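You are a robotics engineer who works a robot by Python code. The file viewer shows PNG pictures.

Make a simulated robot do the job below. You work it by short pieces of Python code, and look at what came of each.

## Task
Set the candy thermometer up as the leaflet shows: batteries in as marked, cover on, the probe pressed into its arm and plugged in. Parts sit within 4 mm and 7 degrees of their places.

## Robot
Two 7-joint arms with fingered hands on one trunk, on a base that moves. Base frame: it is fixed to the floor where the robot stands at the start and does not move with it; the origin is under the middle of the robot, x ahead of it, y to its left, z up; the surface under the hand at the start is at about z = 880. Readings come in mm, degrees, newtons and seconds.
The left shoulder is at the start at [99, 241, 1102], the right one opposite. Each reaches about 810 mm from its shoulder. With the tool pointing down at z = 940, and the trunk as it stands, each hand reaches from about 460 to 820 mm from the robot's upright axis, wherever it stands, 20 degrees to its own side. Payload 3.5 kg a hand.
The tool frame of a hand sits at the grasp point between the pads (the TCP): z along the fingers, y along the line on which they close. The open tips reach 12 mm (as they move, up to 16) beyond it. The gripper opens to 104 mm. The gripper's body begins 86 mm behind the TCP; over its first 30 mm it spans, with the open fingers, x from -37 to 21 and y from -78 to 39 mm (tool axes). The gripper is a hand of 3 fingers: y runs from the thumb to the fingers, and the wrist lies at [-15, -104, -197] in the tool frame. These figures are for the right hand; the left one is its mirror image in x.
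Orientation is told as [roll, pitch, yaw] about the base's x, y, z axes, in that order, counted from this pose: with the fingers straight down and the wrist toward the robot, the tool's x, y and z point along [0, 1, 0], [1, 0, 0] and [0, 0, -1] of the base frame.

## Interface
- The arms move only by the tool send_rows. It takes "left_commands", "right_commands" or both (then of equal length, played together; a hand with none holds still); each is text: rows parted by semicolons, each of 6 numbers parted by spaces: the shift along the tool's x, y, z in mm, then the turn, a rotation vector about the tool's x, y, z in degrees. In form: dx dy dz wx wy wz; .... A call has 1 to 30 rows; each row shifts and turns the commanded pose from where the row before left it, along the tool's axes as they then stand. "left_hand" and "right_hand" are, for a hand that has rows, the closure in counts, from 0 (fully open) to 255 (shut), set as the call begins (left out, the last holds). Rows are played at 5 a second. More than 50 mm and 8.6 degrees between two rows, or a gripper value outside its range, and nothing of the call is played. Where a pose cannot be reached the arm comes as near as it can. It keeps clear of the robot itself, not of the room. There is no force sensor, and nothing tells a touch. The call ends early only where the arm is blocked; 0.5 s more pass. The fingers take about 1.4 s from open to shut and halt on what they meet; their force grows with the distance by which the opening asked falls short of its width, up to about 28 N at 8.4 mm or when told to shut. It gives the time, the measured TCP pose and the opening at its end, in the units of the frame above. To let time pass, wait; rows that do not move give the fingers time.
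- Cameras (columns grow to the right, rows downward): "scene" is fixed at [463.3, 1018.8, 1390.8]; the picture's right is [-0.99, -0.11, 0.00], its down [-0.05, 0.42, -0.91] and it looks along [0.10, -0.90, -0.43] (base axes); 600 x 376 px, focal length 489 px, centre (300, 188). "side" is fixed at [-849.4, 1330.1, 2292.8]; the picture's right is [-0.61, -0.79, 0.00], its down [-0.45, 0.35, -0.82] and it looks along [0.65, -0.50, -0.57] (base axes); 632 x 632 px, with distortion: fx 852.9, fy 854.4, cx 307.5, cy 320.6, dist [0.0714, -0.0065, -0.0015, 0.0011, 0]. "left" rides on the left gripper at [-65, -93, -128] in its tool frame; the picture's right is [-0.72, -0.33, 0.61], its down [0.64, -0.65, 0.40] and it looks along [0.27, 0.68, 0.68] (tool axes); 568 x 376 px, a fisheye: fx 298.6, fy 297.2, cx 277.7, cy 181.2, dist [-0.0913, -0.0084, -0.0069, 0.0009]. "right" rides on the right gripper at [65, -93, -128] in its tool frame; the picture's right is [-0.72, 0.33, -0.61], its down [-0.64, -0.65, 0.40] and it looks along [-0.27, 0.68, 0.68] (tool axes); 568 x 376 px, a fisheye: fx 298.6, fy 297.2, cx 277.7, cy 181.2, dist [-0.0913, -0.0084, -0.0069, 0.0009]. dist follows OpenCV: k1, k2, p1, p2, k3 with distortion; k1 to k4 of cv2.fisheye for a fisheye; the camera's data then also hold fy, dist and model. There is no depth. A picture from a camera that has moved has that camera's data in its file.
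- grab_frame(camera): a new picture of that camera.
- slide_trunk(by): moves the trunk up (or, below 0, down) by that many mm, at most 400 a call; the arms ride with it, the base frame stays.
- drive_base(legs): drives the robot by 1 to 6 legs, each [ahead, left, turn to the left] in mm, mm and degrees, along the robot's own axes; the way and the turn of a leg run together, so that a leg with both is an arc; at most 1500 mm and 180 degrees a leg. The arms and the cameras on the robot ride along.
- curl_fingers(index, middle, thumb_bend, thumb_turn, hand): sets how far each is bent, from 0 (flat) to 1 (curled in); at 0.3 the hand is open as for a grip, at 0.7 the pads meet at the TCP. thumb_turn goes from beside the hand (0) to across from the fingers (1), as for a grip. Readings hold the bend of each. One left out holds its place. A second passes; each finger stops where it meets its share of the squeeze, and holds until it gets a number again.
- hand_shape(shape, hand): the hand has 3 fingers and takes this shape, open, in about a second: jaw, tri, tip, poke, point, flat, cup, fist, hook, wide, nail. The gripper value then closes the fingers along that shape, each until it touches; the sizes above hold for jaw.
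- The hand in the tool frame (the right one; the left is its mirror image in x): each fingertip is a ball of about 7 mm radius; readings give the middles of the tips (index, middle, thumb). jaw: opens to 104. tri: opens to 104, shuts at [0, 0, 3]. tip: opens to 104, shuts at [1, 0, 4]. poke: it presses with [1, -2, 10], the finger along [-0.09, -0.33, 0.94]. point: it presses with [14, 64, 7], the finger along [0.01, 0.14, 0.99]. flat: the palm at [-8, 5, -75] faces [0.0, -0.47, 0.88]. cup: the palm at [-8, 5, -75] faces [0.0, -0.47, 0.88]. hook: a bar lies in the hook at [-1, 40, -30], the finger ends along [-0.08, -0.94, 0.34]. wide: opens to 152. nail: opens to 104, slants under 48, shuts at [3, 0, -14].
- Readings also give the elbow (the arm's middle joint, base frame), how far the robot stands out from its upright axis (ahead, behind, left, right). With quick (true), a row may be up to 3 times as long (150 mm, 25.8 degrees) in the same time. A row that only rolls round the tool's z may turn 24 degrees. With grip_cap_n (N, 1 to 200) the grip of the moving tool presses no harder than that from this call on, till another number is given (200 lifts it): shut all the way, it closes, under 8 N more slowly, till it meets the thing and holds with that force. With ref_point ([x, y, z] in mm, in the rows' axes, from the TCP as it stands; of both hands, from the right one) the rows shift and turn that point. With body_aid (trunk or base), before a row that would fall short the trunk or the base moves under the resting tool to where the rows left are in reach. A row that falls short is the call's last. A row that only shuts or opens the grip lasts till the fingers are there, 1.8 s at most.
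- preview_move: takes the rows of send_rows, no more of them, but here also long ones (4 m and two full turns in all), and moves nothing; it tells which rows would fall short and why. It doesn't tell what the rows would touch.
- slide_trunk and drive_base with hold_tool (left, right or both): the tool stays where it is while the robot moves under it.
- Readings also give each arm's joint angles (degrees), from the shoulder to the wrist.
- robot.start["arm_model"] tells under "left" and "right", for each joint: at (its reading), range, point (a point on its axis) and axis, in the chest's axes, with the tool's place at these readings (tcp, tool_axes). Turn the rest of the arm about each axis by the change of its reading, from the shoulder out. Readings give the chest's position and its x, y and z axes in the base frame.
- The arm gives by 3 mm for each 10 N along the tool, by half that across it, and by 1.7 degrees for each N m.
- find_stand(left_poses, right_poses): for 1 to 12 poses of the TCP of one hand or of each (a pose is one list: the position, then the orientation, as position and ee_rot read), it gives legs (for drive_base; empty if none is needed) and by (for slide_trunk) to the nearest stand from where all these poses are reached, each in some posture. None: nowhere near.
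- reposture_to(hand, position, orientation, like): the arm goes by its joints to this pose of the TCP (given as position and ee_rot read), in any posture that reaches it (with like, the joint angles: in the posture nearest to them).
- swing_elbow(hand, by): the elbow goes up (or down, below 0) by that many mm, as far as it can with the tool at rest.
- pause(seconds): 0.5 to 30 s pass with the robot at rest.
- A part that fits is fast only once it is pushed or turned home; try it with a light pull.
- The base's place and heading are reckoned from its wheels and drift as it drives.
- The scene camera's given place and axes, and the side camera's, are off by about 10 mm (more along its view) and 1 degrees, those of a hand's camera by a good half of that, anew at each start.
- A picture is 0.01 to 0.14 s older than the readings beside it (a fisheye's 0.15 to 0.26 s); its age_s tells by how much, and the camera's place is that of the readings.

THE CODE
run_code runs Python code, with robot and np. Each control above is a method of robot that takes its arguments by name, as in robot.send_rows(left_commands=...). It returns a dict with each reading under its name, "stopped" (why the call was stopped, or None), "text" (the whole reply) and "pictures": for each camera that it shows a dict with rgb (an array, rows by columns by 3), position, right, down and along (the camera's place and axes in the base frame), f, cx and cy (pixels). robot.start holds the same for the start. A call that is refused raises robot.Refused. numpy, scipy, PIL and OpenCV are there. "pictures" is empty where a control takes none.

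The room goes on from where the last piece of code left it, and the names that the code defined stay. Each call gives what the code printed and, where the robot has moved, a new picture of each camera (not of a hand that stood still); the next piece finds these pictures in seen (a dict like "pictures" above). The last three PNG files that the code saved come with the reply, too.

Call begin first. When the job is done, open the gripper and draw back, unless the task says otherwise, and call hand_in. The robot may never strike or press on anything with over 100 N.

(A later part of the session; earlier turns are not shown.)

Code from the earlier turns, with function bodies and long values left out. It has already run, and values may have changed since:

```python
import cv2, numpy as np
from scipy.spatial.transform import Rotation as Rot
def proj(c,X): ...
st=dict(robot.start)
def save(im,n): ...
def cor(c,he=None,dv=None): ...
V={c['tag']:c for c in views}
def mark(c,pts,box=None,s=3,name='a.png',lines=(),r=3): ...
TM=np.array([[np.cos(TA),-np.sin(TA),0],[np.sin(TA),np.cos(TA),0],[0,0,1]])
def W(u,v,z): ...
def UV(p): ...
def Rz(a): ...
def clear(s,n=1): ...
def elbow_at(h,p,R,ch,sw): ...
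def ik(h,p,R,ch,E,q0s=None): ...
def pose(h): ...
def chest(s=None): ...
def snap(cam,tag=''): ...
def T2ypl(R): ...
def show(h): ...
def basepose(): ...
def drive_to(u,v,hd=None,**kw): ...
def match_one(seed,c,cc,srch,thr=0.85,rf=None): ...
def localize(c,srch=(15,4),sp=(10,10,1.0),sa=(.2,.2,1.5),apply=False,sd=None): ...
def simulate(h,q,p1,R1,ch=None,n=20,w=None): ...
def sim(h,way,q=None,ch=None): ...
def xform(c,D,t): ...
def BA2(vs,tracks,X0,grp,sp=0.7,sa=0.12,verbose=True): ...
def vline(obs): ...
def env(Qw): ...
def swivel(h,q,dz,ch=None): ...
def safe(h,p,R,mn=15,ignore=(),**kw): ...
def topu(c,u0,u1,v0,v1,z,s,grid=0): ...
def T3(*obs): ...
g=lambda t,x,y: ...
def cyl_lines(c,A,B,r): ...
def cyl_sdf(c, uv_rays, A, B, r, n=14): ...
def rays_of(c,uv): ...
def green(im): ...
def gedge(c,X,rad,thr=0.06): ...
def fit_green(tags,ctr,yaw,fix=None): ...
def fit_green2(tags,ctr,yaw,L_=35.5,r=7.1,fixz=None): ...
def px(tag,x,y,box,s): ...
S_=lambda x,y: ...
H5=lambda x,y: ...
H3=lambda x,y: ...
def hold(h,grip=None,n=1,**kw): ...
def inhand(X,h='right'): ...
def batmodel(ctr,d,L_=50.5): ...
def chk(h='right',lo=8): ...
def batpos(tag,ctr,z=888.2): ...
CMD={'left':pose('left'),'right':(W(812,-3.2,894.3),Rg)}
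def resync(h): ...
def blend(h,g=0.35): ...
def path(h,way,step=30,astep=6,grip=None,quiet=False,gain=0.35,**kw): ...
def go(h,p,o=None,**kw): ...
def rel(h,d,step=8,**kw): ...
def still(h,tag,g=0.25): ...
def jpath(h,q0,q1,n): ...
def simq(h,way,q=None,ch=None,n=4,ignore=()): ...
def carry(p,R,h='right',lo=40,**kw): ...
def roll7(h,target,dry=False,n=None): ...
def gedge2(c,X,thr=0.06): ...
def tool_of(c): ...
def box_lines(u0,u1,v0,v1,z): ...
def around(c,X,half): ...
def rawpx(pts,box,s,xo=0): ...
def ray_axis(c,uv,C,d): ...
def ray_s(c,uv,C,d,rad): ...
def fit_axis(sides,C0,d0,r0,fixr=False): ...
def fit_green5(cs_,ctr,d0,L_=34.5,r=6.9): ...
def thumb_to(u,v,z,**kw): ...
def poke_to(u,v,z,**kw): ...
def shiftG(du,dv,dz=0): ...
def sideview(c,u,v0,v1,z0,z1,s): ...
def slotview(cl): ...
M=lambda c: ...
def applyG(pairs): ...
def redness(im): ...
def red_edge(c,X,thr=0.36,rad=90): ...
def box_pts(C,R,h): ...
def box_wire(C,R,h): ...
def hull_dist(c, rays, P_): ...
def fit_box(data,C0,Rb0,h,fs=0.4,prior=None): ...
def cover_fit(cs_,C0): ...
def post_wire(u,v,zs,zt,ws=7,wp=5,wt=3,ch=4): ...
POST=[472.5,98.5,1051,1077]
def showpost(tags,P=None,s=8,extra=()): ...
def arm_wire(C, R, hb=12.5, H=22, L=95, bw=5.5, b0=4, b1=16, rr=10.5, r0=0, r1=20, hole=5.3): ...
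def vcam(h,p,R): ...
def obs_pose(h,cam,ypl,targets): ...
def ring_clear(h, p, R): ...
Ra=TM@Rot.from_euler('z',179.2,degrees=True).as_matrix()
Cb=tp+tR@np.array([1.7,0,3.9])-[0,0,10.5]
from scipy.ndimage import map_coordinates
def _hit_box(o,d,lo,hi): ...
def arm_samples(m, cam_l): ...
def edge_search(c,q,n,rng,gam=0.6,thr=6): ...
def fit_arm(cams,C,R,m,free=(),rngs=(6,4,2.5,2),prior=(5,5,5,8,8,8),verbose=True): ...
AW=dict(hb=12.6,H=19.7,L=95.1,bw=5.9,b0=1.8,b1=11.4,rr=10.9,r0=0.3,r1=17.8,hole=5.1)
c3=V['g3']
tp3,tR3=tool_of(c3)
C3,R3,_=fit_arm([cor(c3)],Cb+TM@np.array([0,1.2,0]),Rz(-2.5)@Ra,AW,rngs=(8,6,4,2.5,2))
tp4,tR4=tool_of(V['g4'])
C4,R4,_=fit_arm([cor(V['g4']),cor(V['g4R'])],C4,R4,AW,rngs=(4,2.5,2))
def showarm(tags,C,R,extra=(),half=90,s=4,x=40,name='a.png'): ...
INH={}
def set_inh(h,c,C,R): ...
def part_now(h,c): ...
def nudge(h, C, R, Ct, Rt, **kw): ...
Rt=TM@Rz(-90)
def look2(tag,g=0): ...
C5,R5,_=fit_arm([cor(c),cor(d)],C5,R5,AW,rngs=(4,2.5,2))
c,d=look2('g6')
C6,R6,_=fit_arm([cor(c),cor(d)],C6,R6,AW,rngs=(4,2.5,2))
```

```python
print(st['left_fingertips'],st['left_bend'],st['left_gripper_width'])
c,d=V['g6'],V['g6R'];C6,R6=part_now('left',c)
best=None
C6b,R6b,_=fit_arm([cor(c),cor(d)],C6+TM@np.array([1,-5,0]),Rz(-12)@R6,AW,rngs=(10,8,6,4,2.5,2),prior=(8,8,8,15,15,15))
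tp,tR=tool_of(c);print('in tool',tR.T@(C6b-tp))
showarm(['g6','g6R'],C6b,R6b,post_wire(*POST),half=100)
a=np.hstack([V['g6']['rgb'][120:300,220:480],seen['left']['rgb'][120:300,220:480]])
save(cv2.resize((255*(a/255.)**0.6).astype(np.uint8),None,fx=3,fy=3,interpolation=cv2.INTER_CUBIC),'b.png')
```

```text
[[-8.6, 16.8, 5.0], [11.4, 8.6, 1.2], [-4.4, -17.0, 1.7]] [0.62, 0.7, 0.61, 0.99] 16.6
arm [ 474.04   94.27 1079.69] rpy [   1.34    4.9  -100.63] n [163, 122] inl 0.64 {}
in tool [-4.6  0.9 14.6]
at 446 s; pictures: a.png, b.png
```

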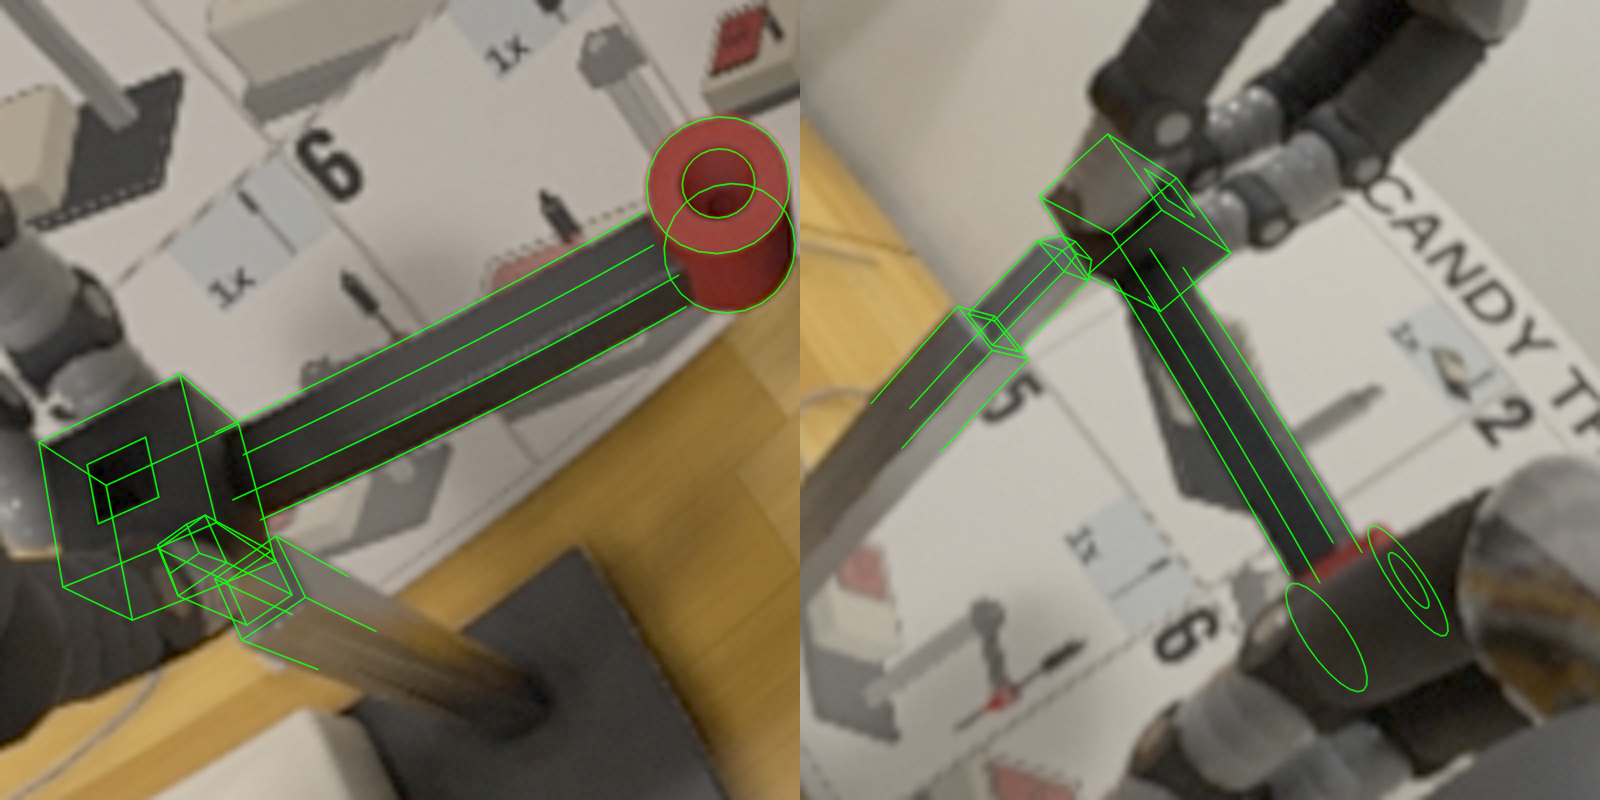

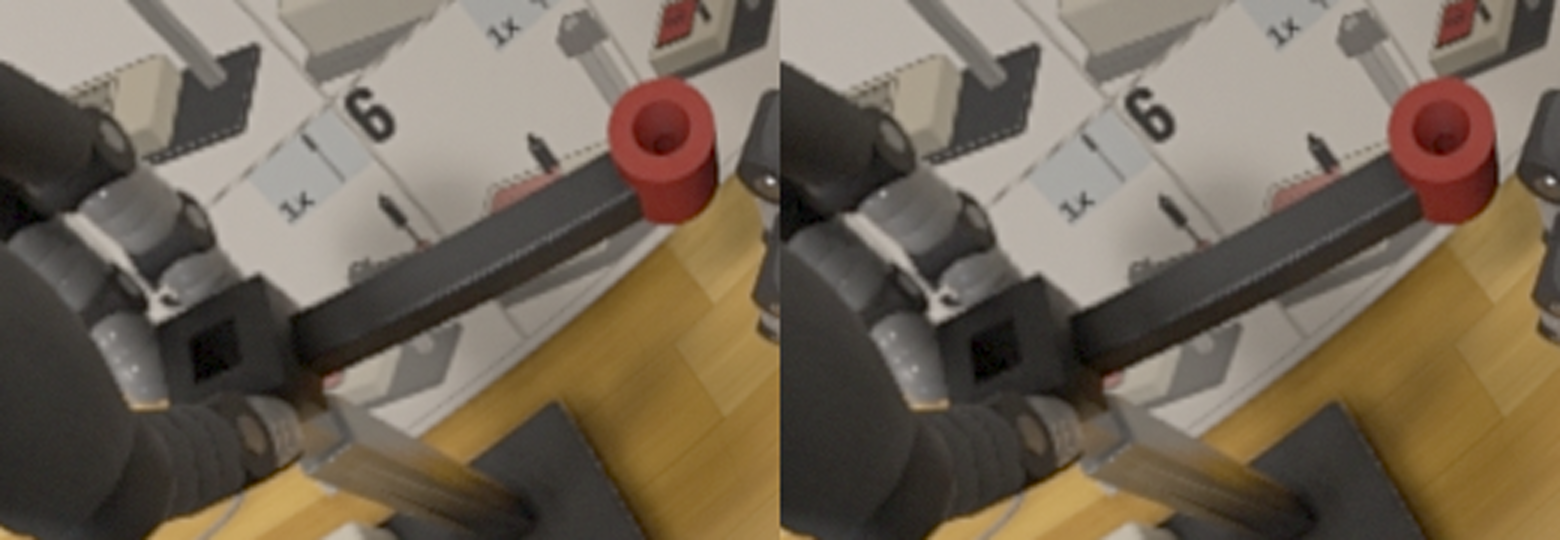

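```python
set_inh('left',V['g6'],C6b,R6b)
nudge('left',C6b,R6b,W(472.5,98.5,1081.5),Rt,astep=2.5)
c,d=look2('g7');C7,R7=part_now('left',c)
fit_arm([cor(c)],C7,R7,AW,rngs=(6,4,2.5,2))
C7,R7,_=fit_arm([cor(c),cor(d)],C7,R7,AW,rngs=(6,4,2.5,2))
tp,tR=tool_of(c);print('in tool',tR.T@(C7-tp),st['left_fingertips'])
showarm(['g7','g7R'],C7,R7,post_wire(*POST),half=100)
showarm(['g7','g7R'],C7,R7,post_wire(*POST),half=50,s=8,x=5,name='b.png')
```

```text
left uvz [ 471.5  104.3 1096.5] ypl [11.8 -1.4 -5.8] w 14.9 J [ 92.  -4. -81.  80.  47. -92.  88.] elb [ 270.  380. 1250.] [(53, 'post', 'fing'), (133, 'leaf', 'fing'), (137, 'wedge', 'fing')]
loc n 37 med 0.10 duvz [-0.18 -1.44  0.15] rot [ 0.09 -0.2   0.02]
loc n 17 med 0.10 duvz [0.89 0.18 1.23] rot [-0.11  0.07 -0.03]
arm [ 474.49   99.27 1079.25] rpy [  1.09  -3.64 -91.06] n [88] inl 0.53 {}
arm [ 471.09   97.76 1081.88] rpy [ -5.09  -3.89 -92.7 ] n [101, 123] inl 0.56 {}
in tool [-3.6 -2.  15. ] [[-8.3, 15.5, 4.6], [10.8, 7.8, 0.6], [0.2, -14.4, 1.2]]
at 448 s; pictures: scene, left, side, a.png, b.png
```

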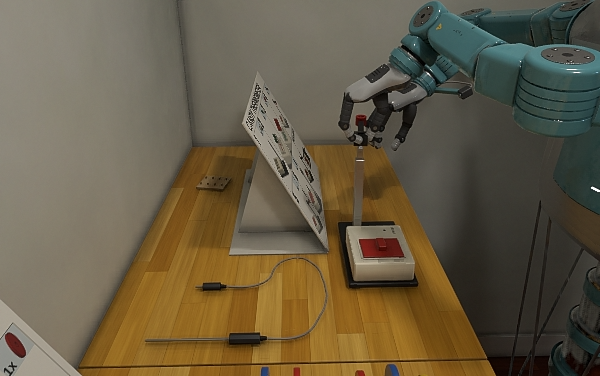

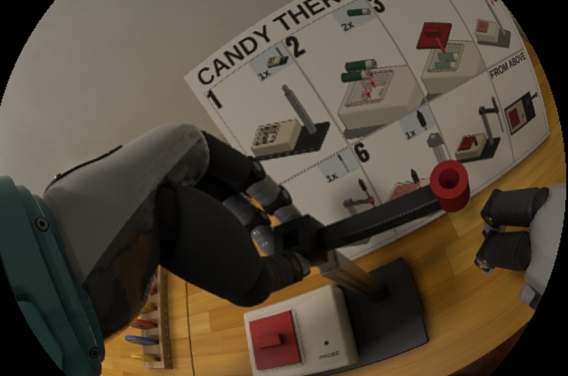

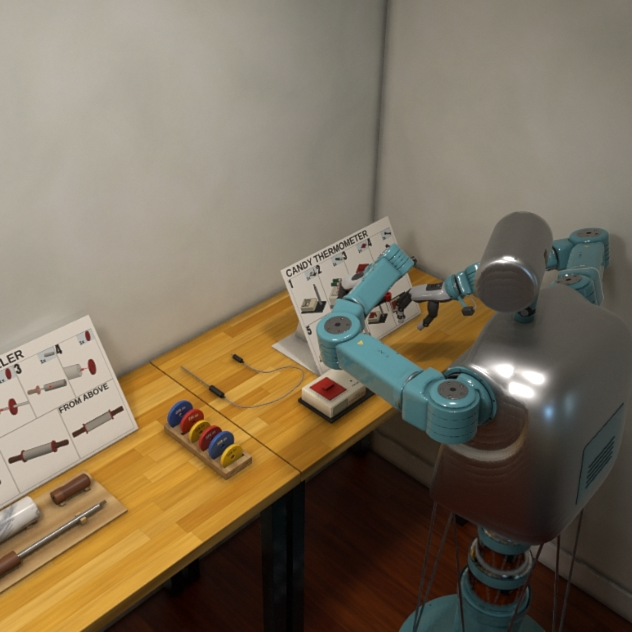

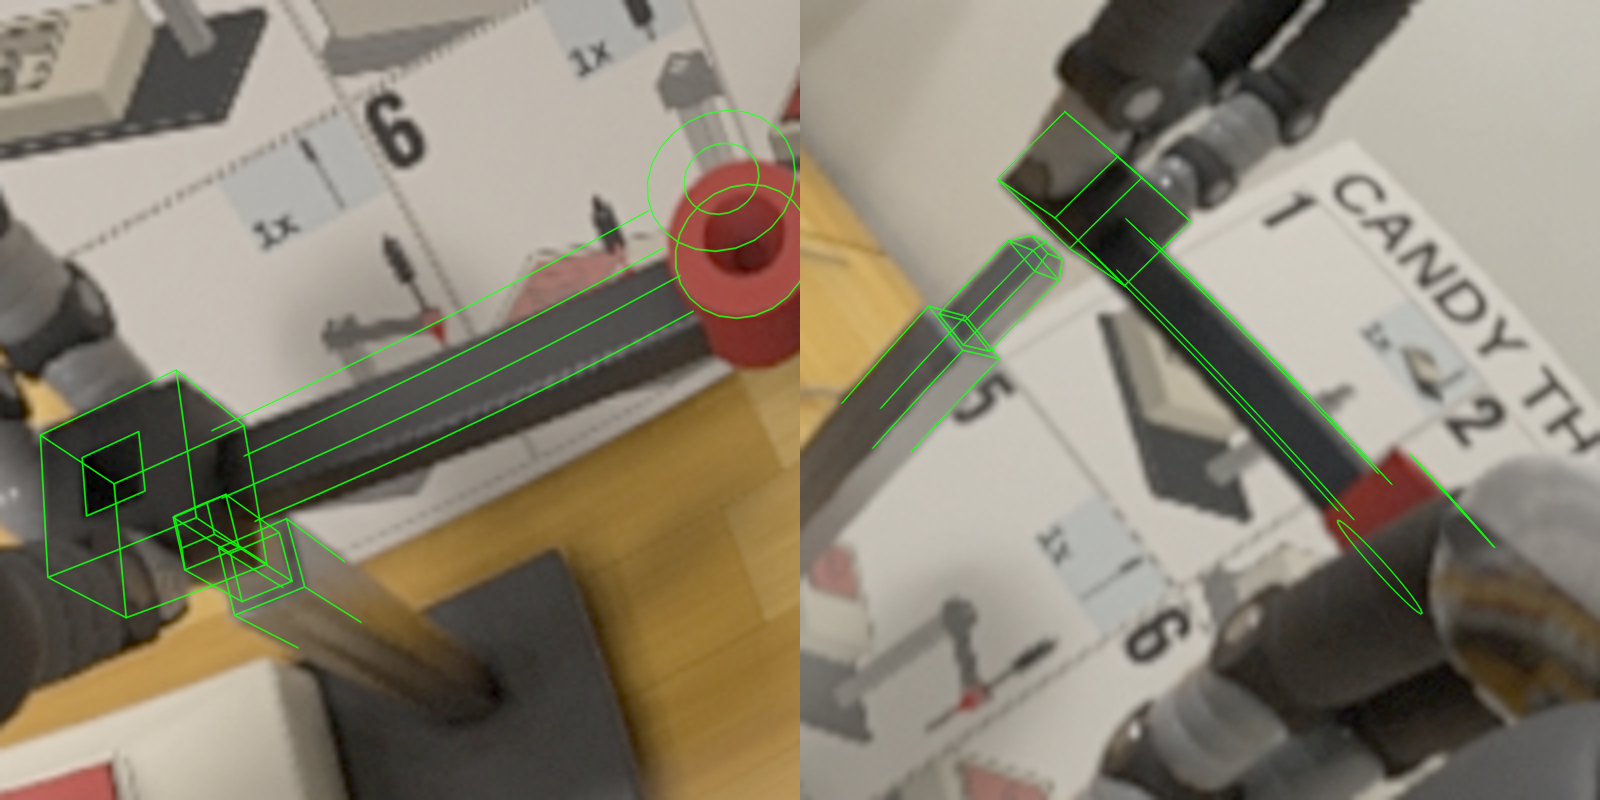

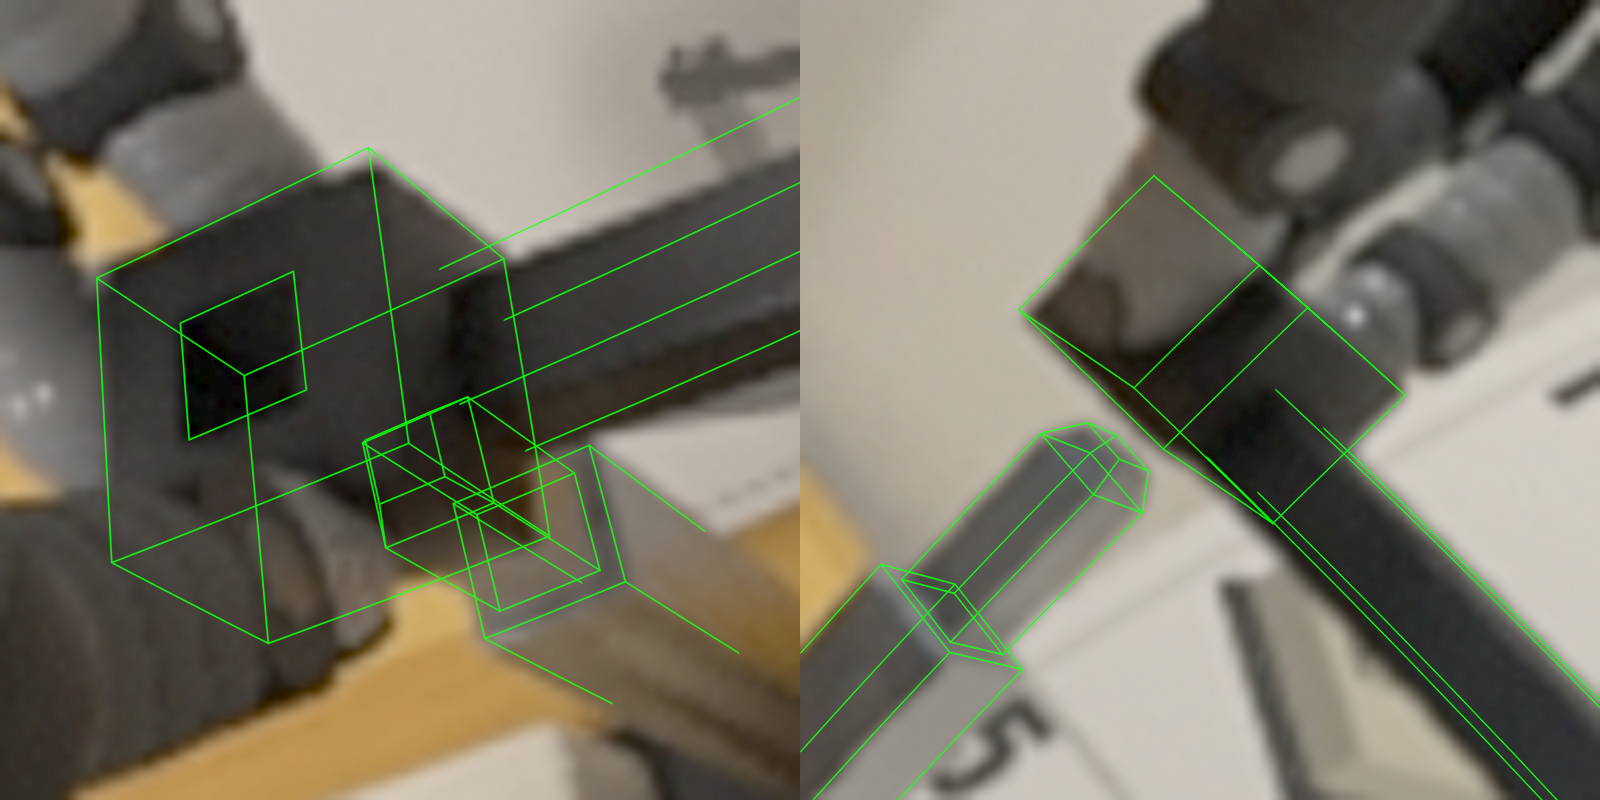

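```python
def edge_score(cams,C,R,m=None):
    m=m or AW;sc=0
    for c in cams:
        S=arm_samples(m,R.T@(c['position']-C));X=np.array([f(m,t) for f,t in S])@R.T+C;X2=np.array([f(m,t+0.005) for f,t in S])@R.T+C
        q=proj(c,X);tn=proj(c,X2)-q;tn/=np.linalg.norm(tn,axis=1)[:,None]+1e-9;nn=np.c_[-tn[:,1],tn[:,0]]
        if '_g' not in c: c['_g']=255*(c['rgb'].astype(float)/255)**0.6
        g=lambda P_:np.stack([map_coordinates(c['_g'][...,j],[P_[:,1],P_[:,0]],order=1,mode='nearest') for j in range(3)],1)
        sc+=np.minimum(np.linalg.norm(g(q+nn)-g(q-nn),axis=1),50).mean()
    return sc
def fit_multi(cams,C,R):
    cand=[]
    for y in range(-12,13,2):
        for p_ in range(-8,9,2):
            R_=Rz(y)@R@Rot.from_euler('y',p_,degrees=True).as_matrix();cand.append((edge_score(cams,C,R_),y,p_,R_))
    cand.sort(key=lambda x:-x[0]);res=[]
    for s,y,p_,R_ in cand[:3]:
        C_,R2,_=fit_arm(cams,C,R_,AW,rngs=(6,4,2.5,2),verbose=False);res.append((edge_score(cams,C_,R2),C_,R2))
    res.sort(key=lambda x:-x[0]);print('scores',[round(x[0],1) for x in res])
    return fit_arm(cams,res[0][1],res[0][2],AW,rngs=(2,))[:2]
c,d=V['g7'],V['g7R']
C7,R7=fit_multi([cor(c),cor(d)],W(471,98,1082),Rt)
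tp,tR=tool_of(c);print('in tool',tR.T@(C7-tp),st['left_bend'])
showarm(['g7','g7R'],C7,R7,post_wire(*POST),half=100,x=50)
a=np.hstack([V['g7']['rgb'][120:300,220:480],seen['left']['rgb'][120:300,220:480]])
save(cv2.resize((255*(a/255.)**0.6).astype(np.uint8),None,fx=3,fy=3,interpolation=cv2.INTER_CUBIC),'b.png')
```

```text
scores [np.float64(78.0), np.float64(78.0), np.float64(78.0)]
arm [ 471.97   98.13 1081.52] rpy [ -1.55  -4.33 -98.16] n [171, 154] inl 0.59 {}
in tool [-3.4 -1.  15.3] [0.63, 0.71, 0.62, 1.0]
at 448 s; pictures: a.png, b.png
```

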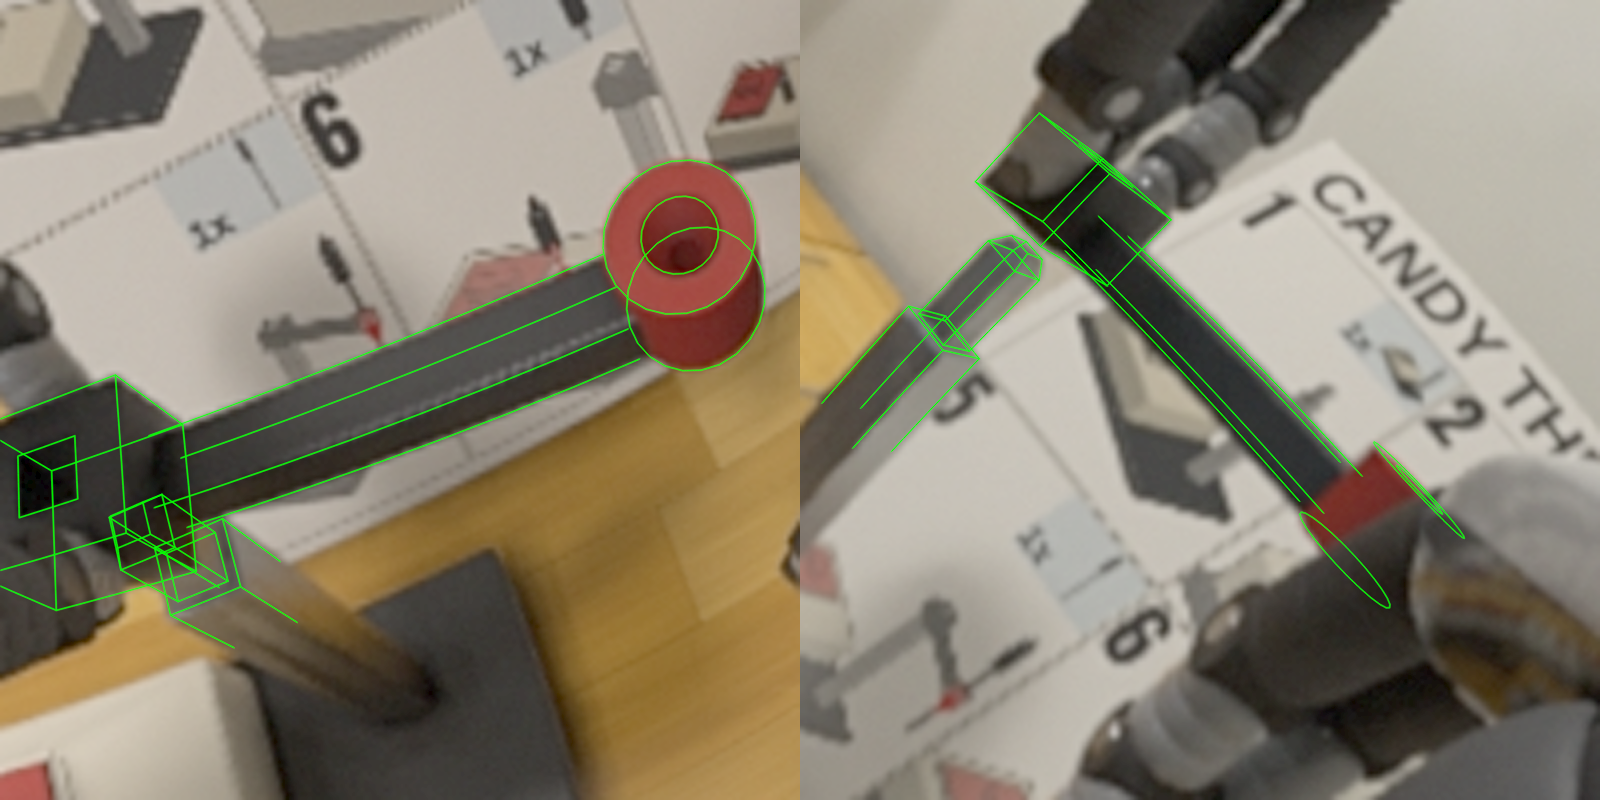

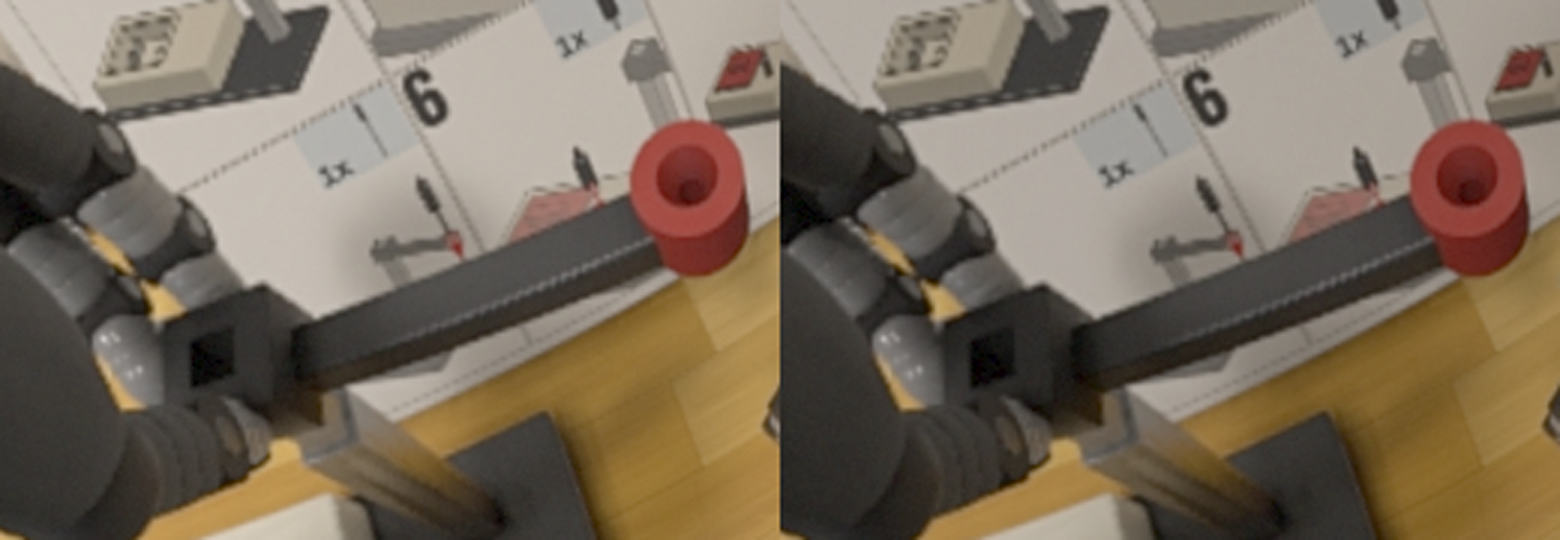

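```python
set_inh('left',V['g7'],C7,R7)
nudge('left',C7,R7,W(472.5,98.5,1080),Rt,astep=3)
c=snap('left','g8');d=snap('right','g8R')
localize(c,srch=(4,2),sp=(2,2,1),sa=(.2,.2,.3));localize(d,srch=(4,2),sp=(2,2,1),sa=(.2,.2,.3))
C8,R8=part_now('left',c)
C8,R8=fit_multi([cor(c),cor(d)],C8,R8)
tp,tR=tool_of(c);print('in tool',tR.T@(C8-tp),st['left_fingertips'])
ang=np.degrees(Rot.from_matrix(Rt@R8.T).magnitude());print('angle',ang)
showarm(['g8','g8R'],C8,R8,post_wire(*POST),half=100,x=50)
if ang<4.5 and np.linalg.norm((UV(C8)-[472.5,98.5,0])[:2])<2.5:
    set_inh('left',c,C8,R8)
    nudge('left',C8,R8,W(472.5,98.5,1078.5),Rt)
    rel('left',[0,0,-8],step=2.5,gain=0)
    c,d=look2('g9');C9,R9=part_now('left',c);print('expected',UV(C9))
    C9,R9=fit_multi([cor(c),cor(d)],C9,R9)
    tp,tR=tool_of(c);print('in tool',tR.T@(C9-tp),st['left_fingertips'])
    showarm(['g9','g9R'],C9,R9,post_wire(*POST),half=100,x=50,name='b.png')
```

```text
left uvz [ 470.1  104.7 1096. ] ypl [20.  -4.4 -2.4] w 15.1 J [ 95.  -9. -86.  74.  47. -97.  95.] elb [ 269.  351. 1265.] [(53, 'post', 'fing'), (139, 'leaf', 'fing'), (143, 'wedge', 'fing')]
loc n 35 med 0.08 duvz [-1.29 -0.6   0.95] rot [-0.15 -0.05 -0.66]
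loc n 17 med 0.10 duvz [0.79 0.3  0.94] rot [-0.09  0.05 -0.04]
scores [np.float64(68.8), np.float64(68.7), np.float64(41.9)]
arm [ 472.11   97.76 1080.85] rpy [  1.2    0.07 -84.51] n [166, 118] inl 0.61 {}
in tool [-6.3 -0.2 16.4] [[-8.3, 15.5, 4.6], [10.0, 8.8, 0.9], [-2.6, -14.1, 2.3]]
angle 5.615319678561433
at 449 s; pictures: scene, left, side, a.png
```

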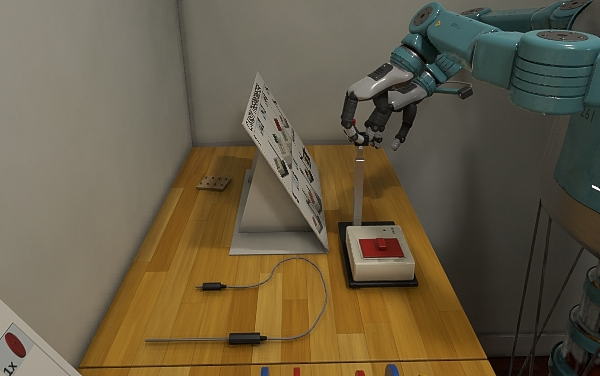

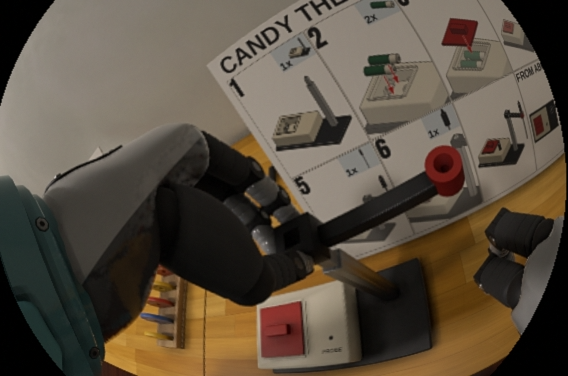

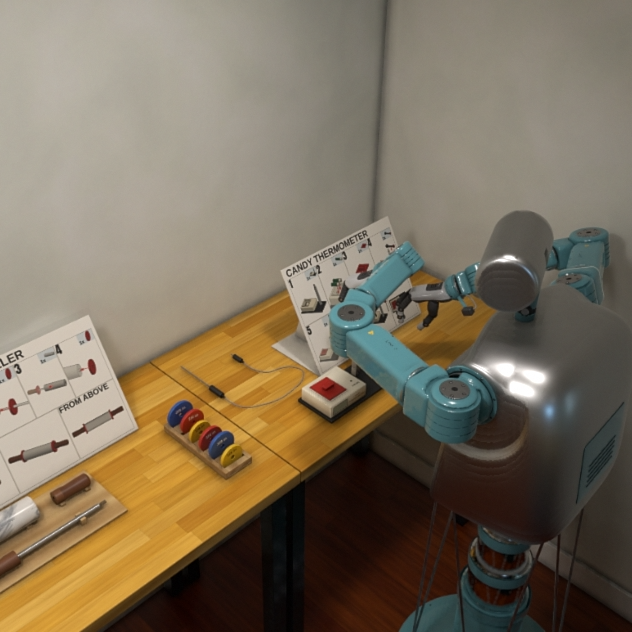

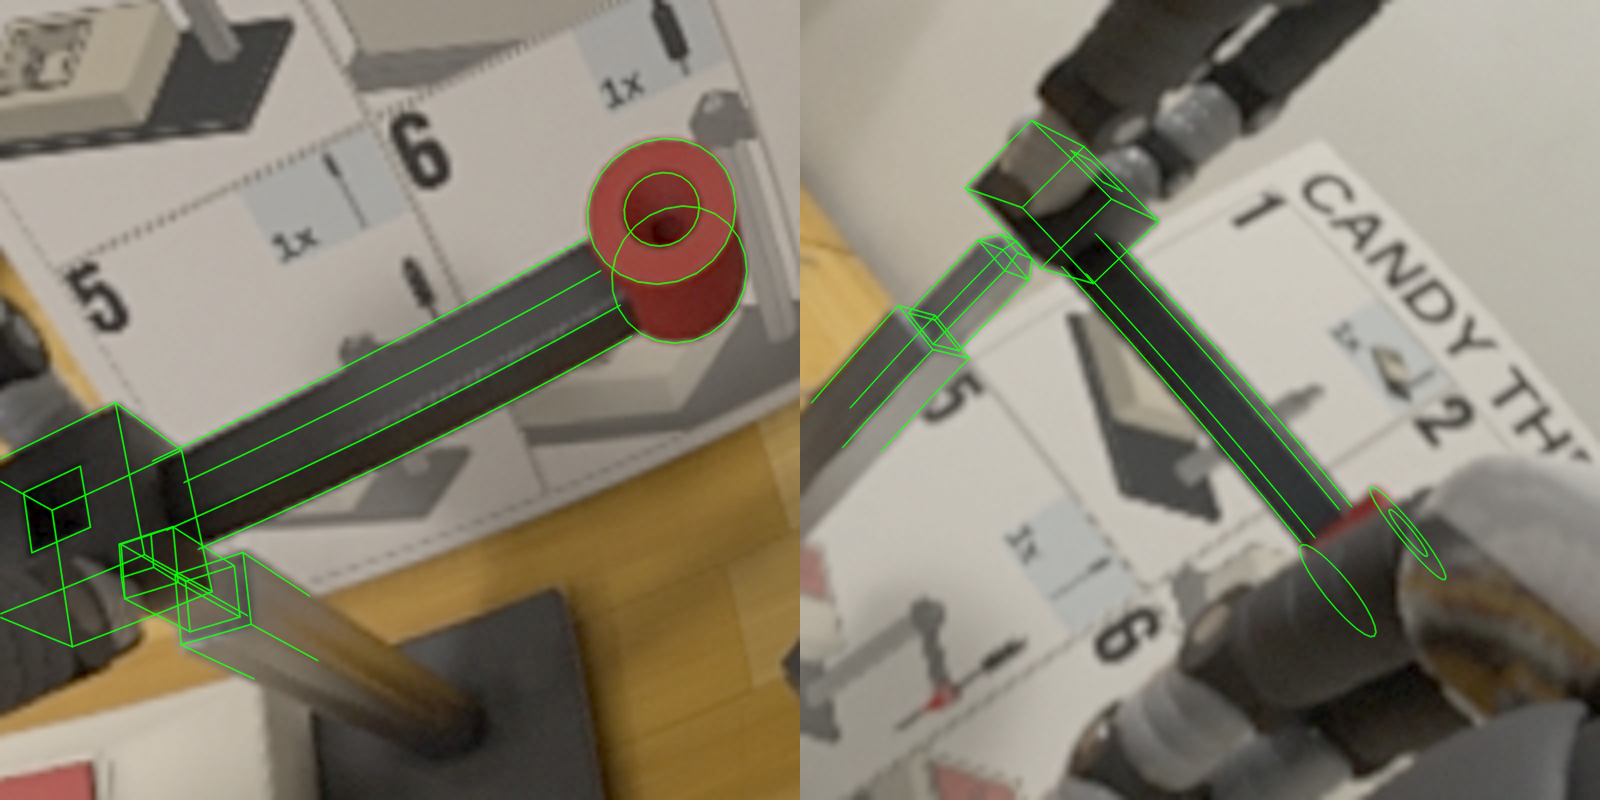

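```python
set_inh('left',V['g8'],C8,R8)
nudge('left',C8,R8,W(472.5,98.5,1078.5),Rz(2)@Rt)
rel('left',[0,0,-8],step=2.5,gain=0)
c,d=look2('g9');C9,R9=part_now('left',c);print('expected',UV(C9))
C9,R9=fit_multi([cor(c),cor(d)],C9,R9)
tp,tR=tool_of(c);print('in tool',tR.T@(C9-tp),st['left_fingertips'])
showarm(['g9','g9R'],C9,R9,post_wire(*POST),half=100,x=45,name='a.png')
```

```text
left uvz [ 471.2  105.9 1094.1] ypl [16.3 -3.2 -2.2] w 15.1 J [ 96.  -8. -87.  76.  50. -94.  93.] elb [ 272.  359. 1269.] [(51, 'post', 'fing'), (135, 'leaf', 'fing'), (138, 'wedge', 'fing')]
left uvz [ 471.4  105.5 1083.7] ypl [16.3 -3.1 -2.3] w 14.6 J [ 95.  -8. -88.  76.  49. -93.  94.] elb [ 270.  360. 1264.] [(43, 'post', 'fing'), (130, 'leaf', 'fing'), (134, 'wedge', 'fing')]
loc n 31 med 0.08 duvz [-0.58 -1.7  -0.55] rot [ 0.01 -0.04  0.07]
loc n 16 med 0.12 duvz [0.72 0.38 1.08] rot [-0.1   0.06 -0.03]
expected [ 473.4   97.3 1067. ]
scores [np.float64(66.6), np.float64(66.6), np.float64(66.5)]
arm [ 472.11   98.53 1069.99] rpy [ -0.03  -0.36 -86.77] n [168, 119] inl 0.63 {}
in tool [-4.9 -1.  13.3] [[-8.3, 15.5, 4.6], [11.1, 11.4, 2.2], [-2.6, -14.1, 2.3]]
at 452 s; pictures: scene, left, side, a.png
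```

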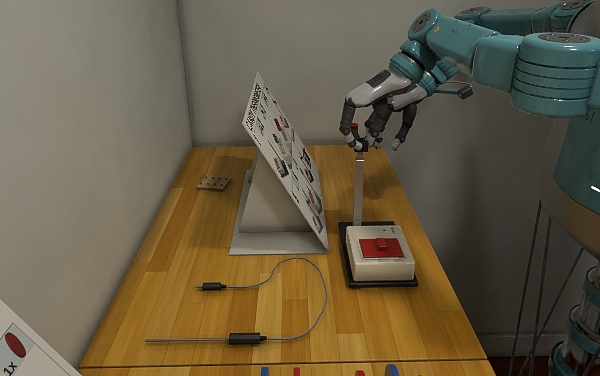

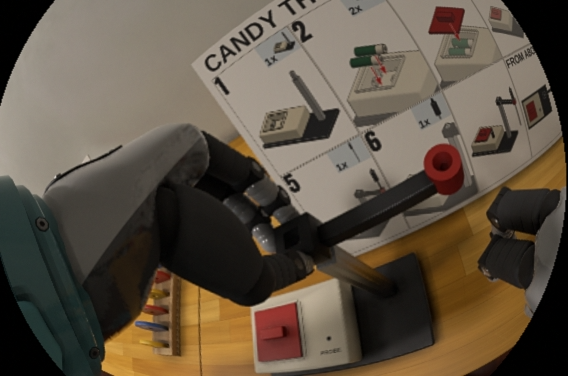

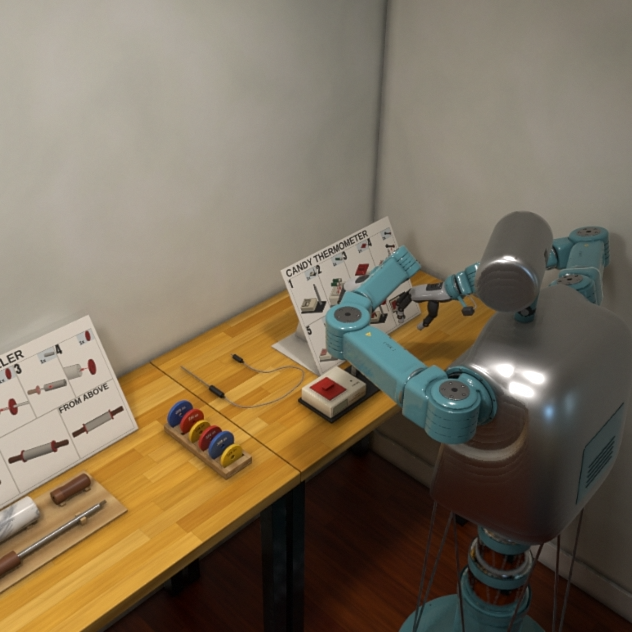

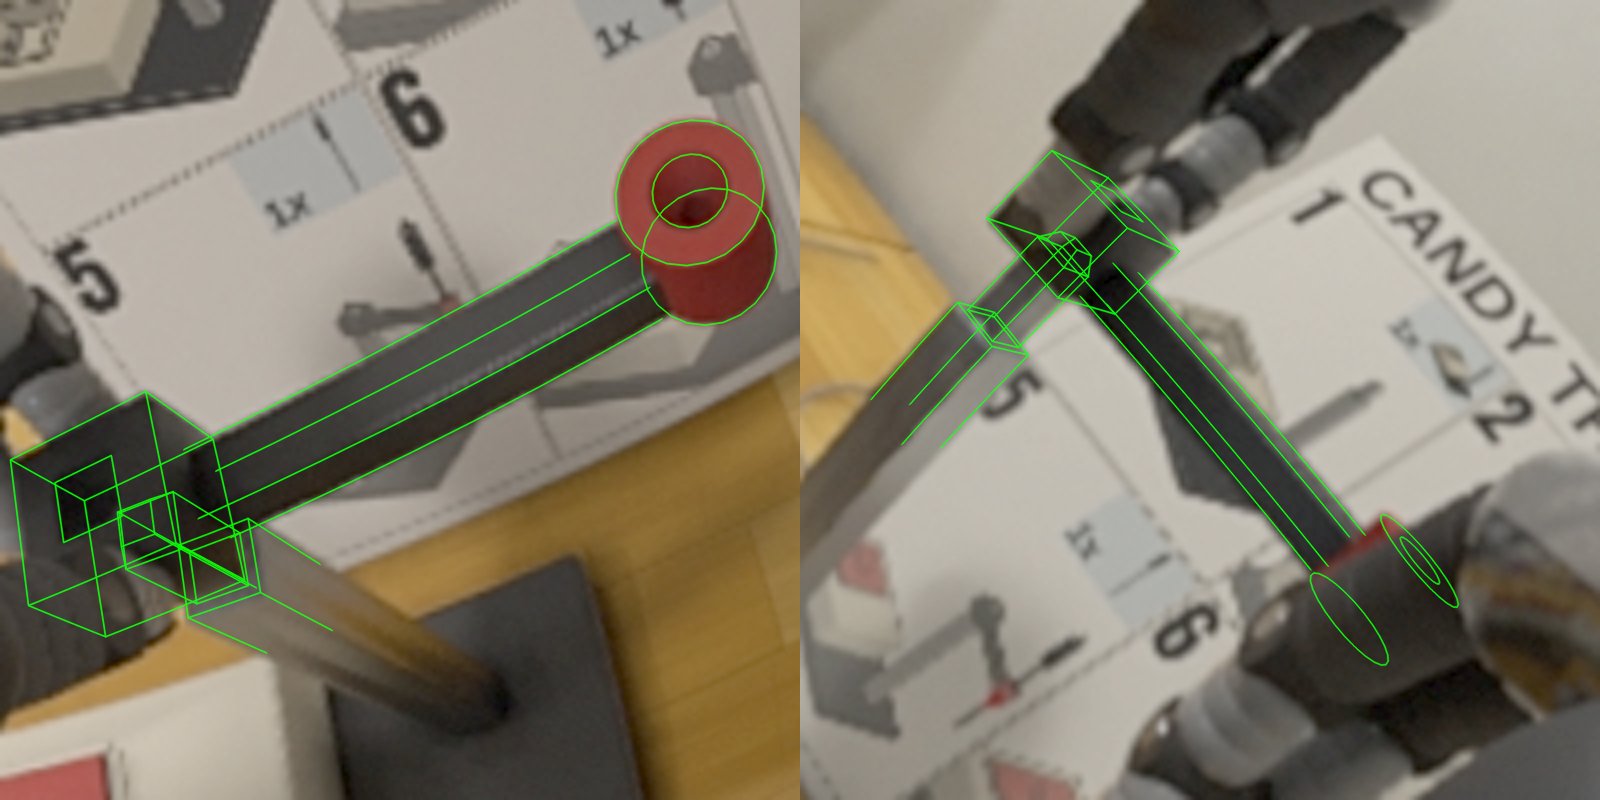

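```python
set_inh('left',V['g9'],C9,R9)
nudge('left',C9,R9,W(472.4,98.5,1067),Rt)
rel('left',[0,0,-12],step=3,gain=0)
c,d=look2('g10');C9,R9=part_now('left',c);print('expected',UV(C9))
C9,R9=fit_multi([cor(c),cor(d)],C9,R9)
tp,tR=tool_of(c);print('in tool',tR.T@(C9-tp),st['left_fingertips'],'cmd',UV(CMD['left'][0]))
showarm(['g10','g10R'],C9,R9,post_wire(*POST),half=100,x=45,name='a.png')
```

```text
left uvz [ 470.9  107.2 1083.3] ypl [13.1 -3.3 -1.7] w 14.8 J [ 95.  -7. -88.  77.  49. -92.  91.] elb [ 269.  366. 1263.] [(42, 'post', 'fing'), (129, 'leaf', 'fing'), (133, 'wedge', 'fing')]
left uvz [ 471.5  104.8 1068.8] ypl [13.1 -3.3 -1.7] w 14.8 J [ 93.  -7. -89.  77.  48. -91.  92.] elb [ 273.  365. 1255.] [(29, 'post', 'fing'), (122, 'leaf', 'fing'), (125, 'wedge', 'fing')]
loc n 31 med 0.08 duvz [-0.53 -1.43 -1.38] rot [ 0.12 -0.13  0.04]
loc n 16 med 0.17 duvz [0.67 0.39 1.01] rot [-0.08  0.05 -0.05]
expected [ 472.1   98.2 1054.3]
scores [np.float64(68.5), np.float64(68.5), np.float64(68.4)]
arm [ 472.6    98.7  1053.57] rpy [  0.22  -0.03 -90.55] n [169, 120] inl 0.66 {}
in tool [-4.5 -0.4 14.1] [[-8.3, 15.5, 4.6], [10.0, 11.1, 2.9], [-0.9, -13.0, 2.6]] cmd [ 472.3  105.9 1069.7]
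at 454 s; pictures: scene, left, side, a.png
```

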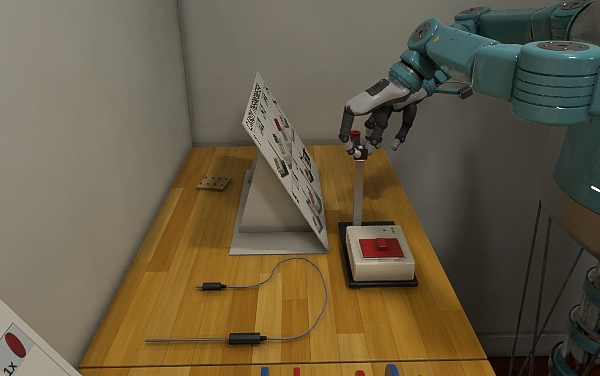

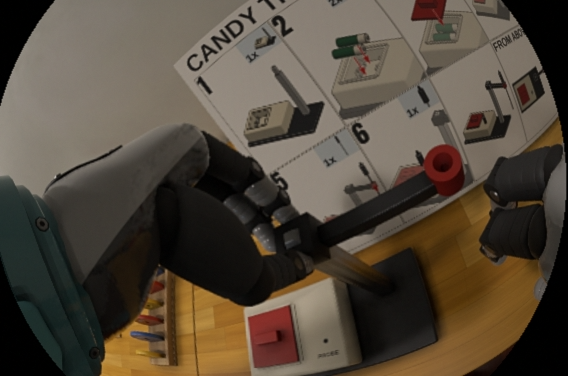

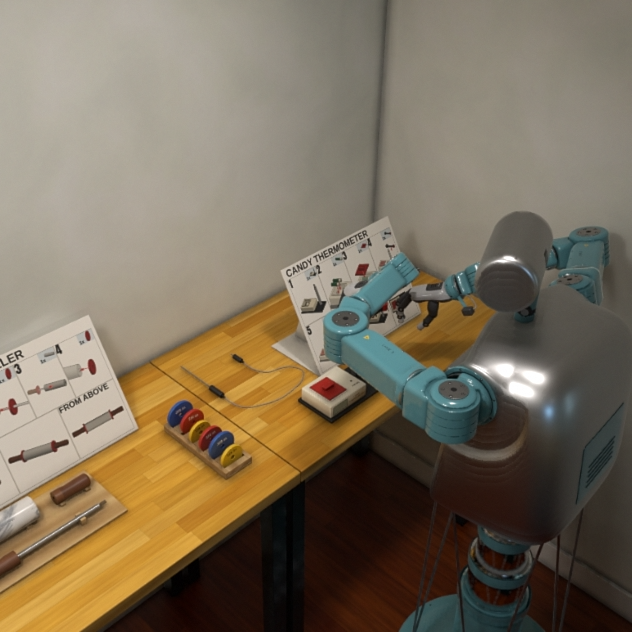

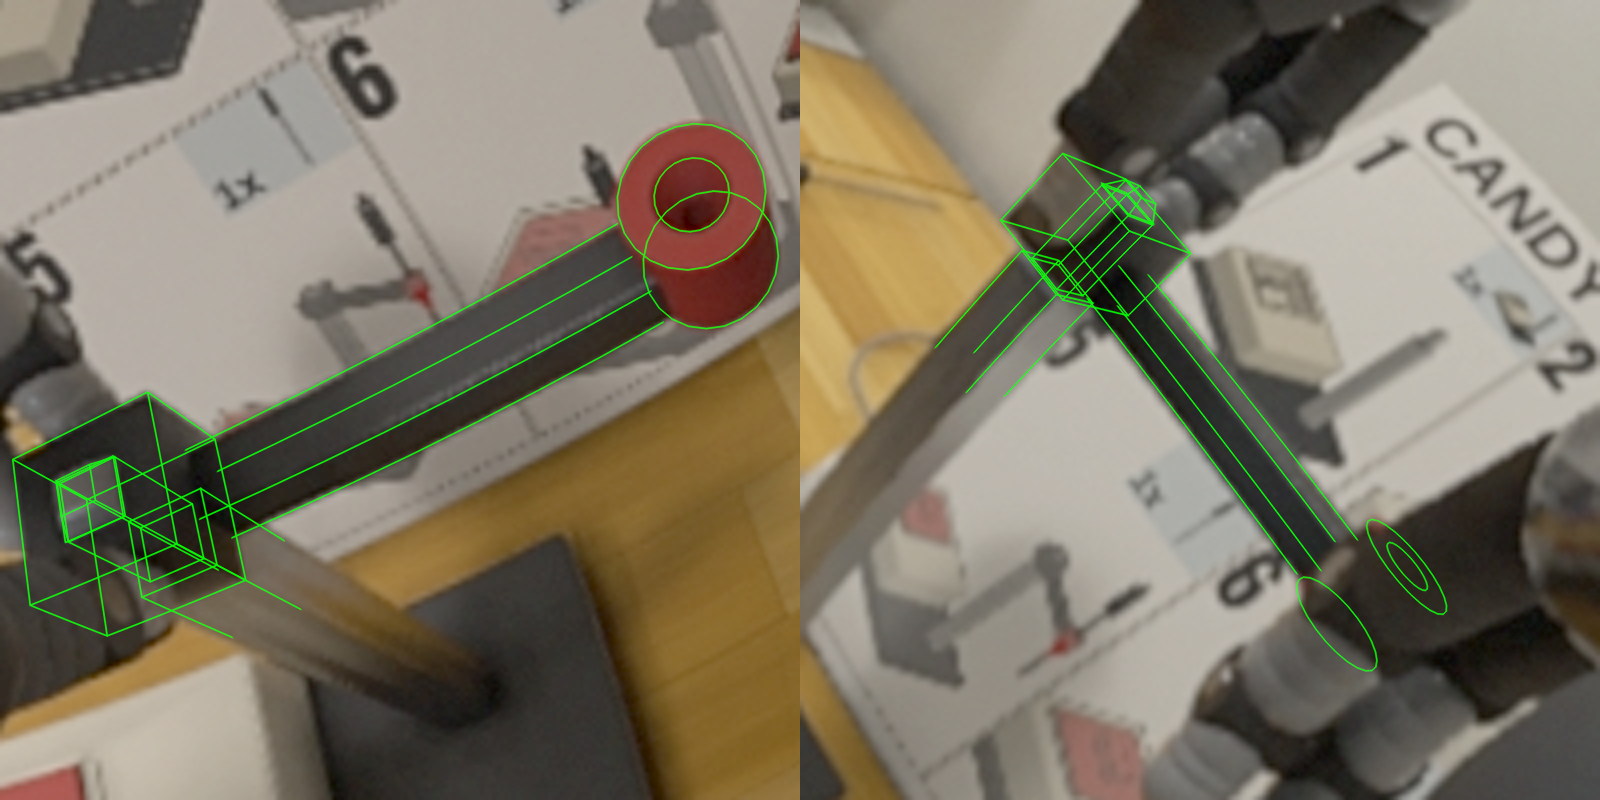

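```python
set_inh('left',V['g10'],C9,R9)
rel('left',[0,0,-10],step=2,gain=0)
c,d=look2('g11');C9,R9=part_now('left',c);print('expected',UV(C9))
C9,R9=fit_multi([cor(c),cor(d)],W(472.5,98.5,1051.5),Rt)
tp,tR=tool_of(c);print('in tool',tR.T@(C9-tp),st['left_fingertips'],'cmd',UV(CMD['left'][0]),'tool',UV(tp))
showarm(['g11','g11R'],C9,R9,post_wire(*POST),half=100,x=45,name='a.png')
```

```text
off by [ 0.4 -0.4  6.4]
left uvz [ 472.7  105.5 1066.1] ypl [13.2 -3.6 -1.9] w 14.0 J [ 93.  -7. -89.  77.  47. -90.  92.] elb [ 270.  370. 1252.] [(26, 'post', 'fing'), (121, 'leaf', 'fing'), (124, 'wedge', 'fing')]
loc n 31 med 0.10 duvz [-1.33 -1.92 -0.16] rot [ 0.11 -0.12  0.06]
loc n 15 med 0.11 duvz [ 0.69 -0.34  0.15] rot [-0.12  0.06  0.01]
expected [ 473.    98.9 1052. ]
scores [np.float64(65.6), np.float64(65.6), np.float64(65.6)]
arm [ 472.64   98.75 1050.8 ] rpy [  0.12   0.12 -90.61] n [157, 122] inl 0.67 {}
in tool [-4.5 -0.8 15.3] [[-8.3, 15.5, 4.6], [9.8, 9.8, 3.1], [-0.9, -13.0, 2.6]] cmd [ 472.3  105.9 1059.7] tool [ 471.4  103.6 1065.9]
at 456 s; pictures: scene, left, side, a.png
```

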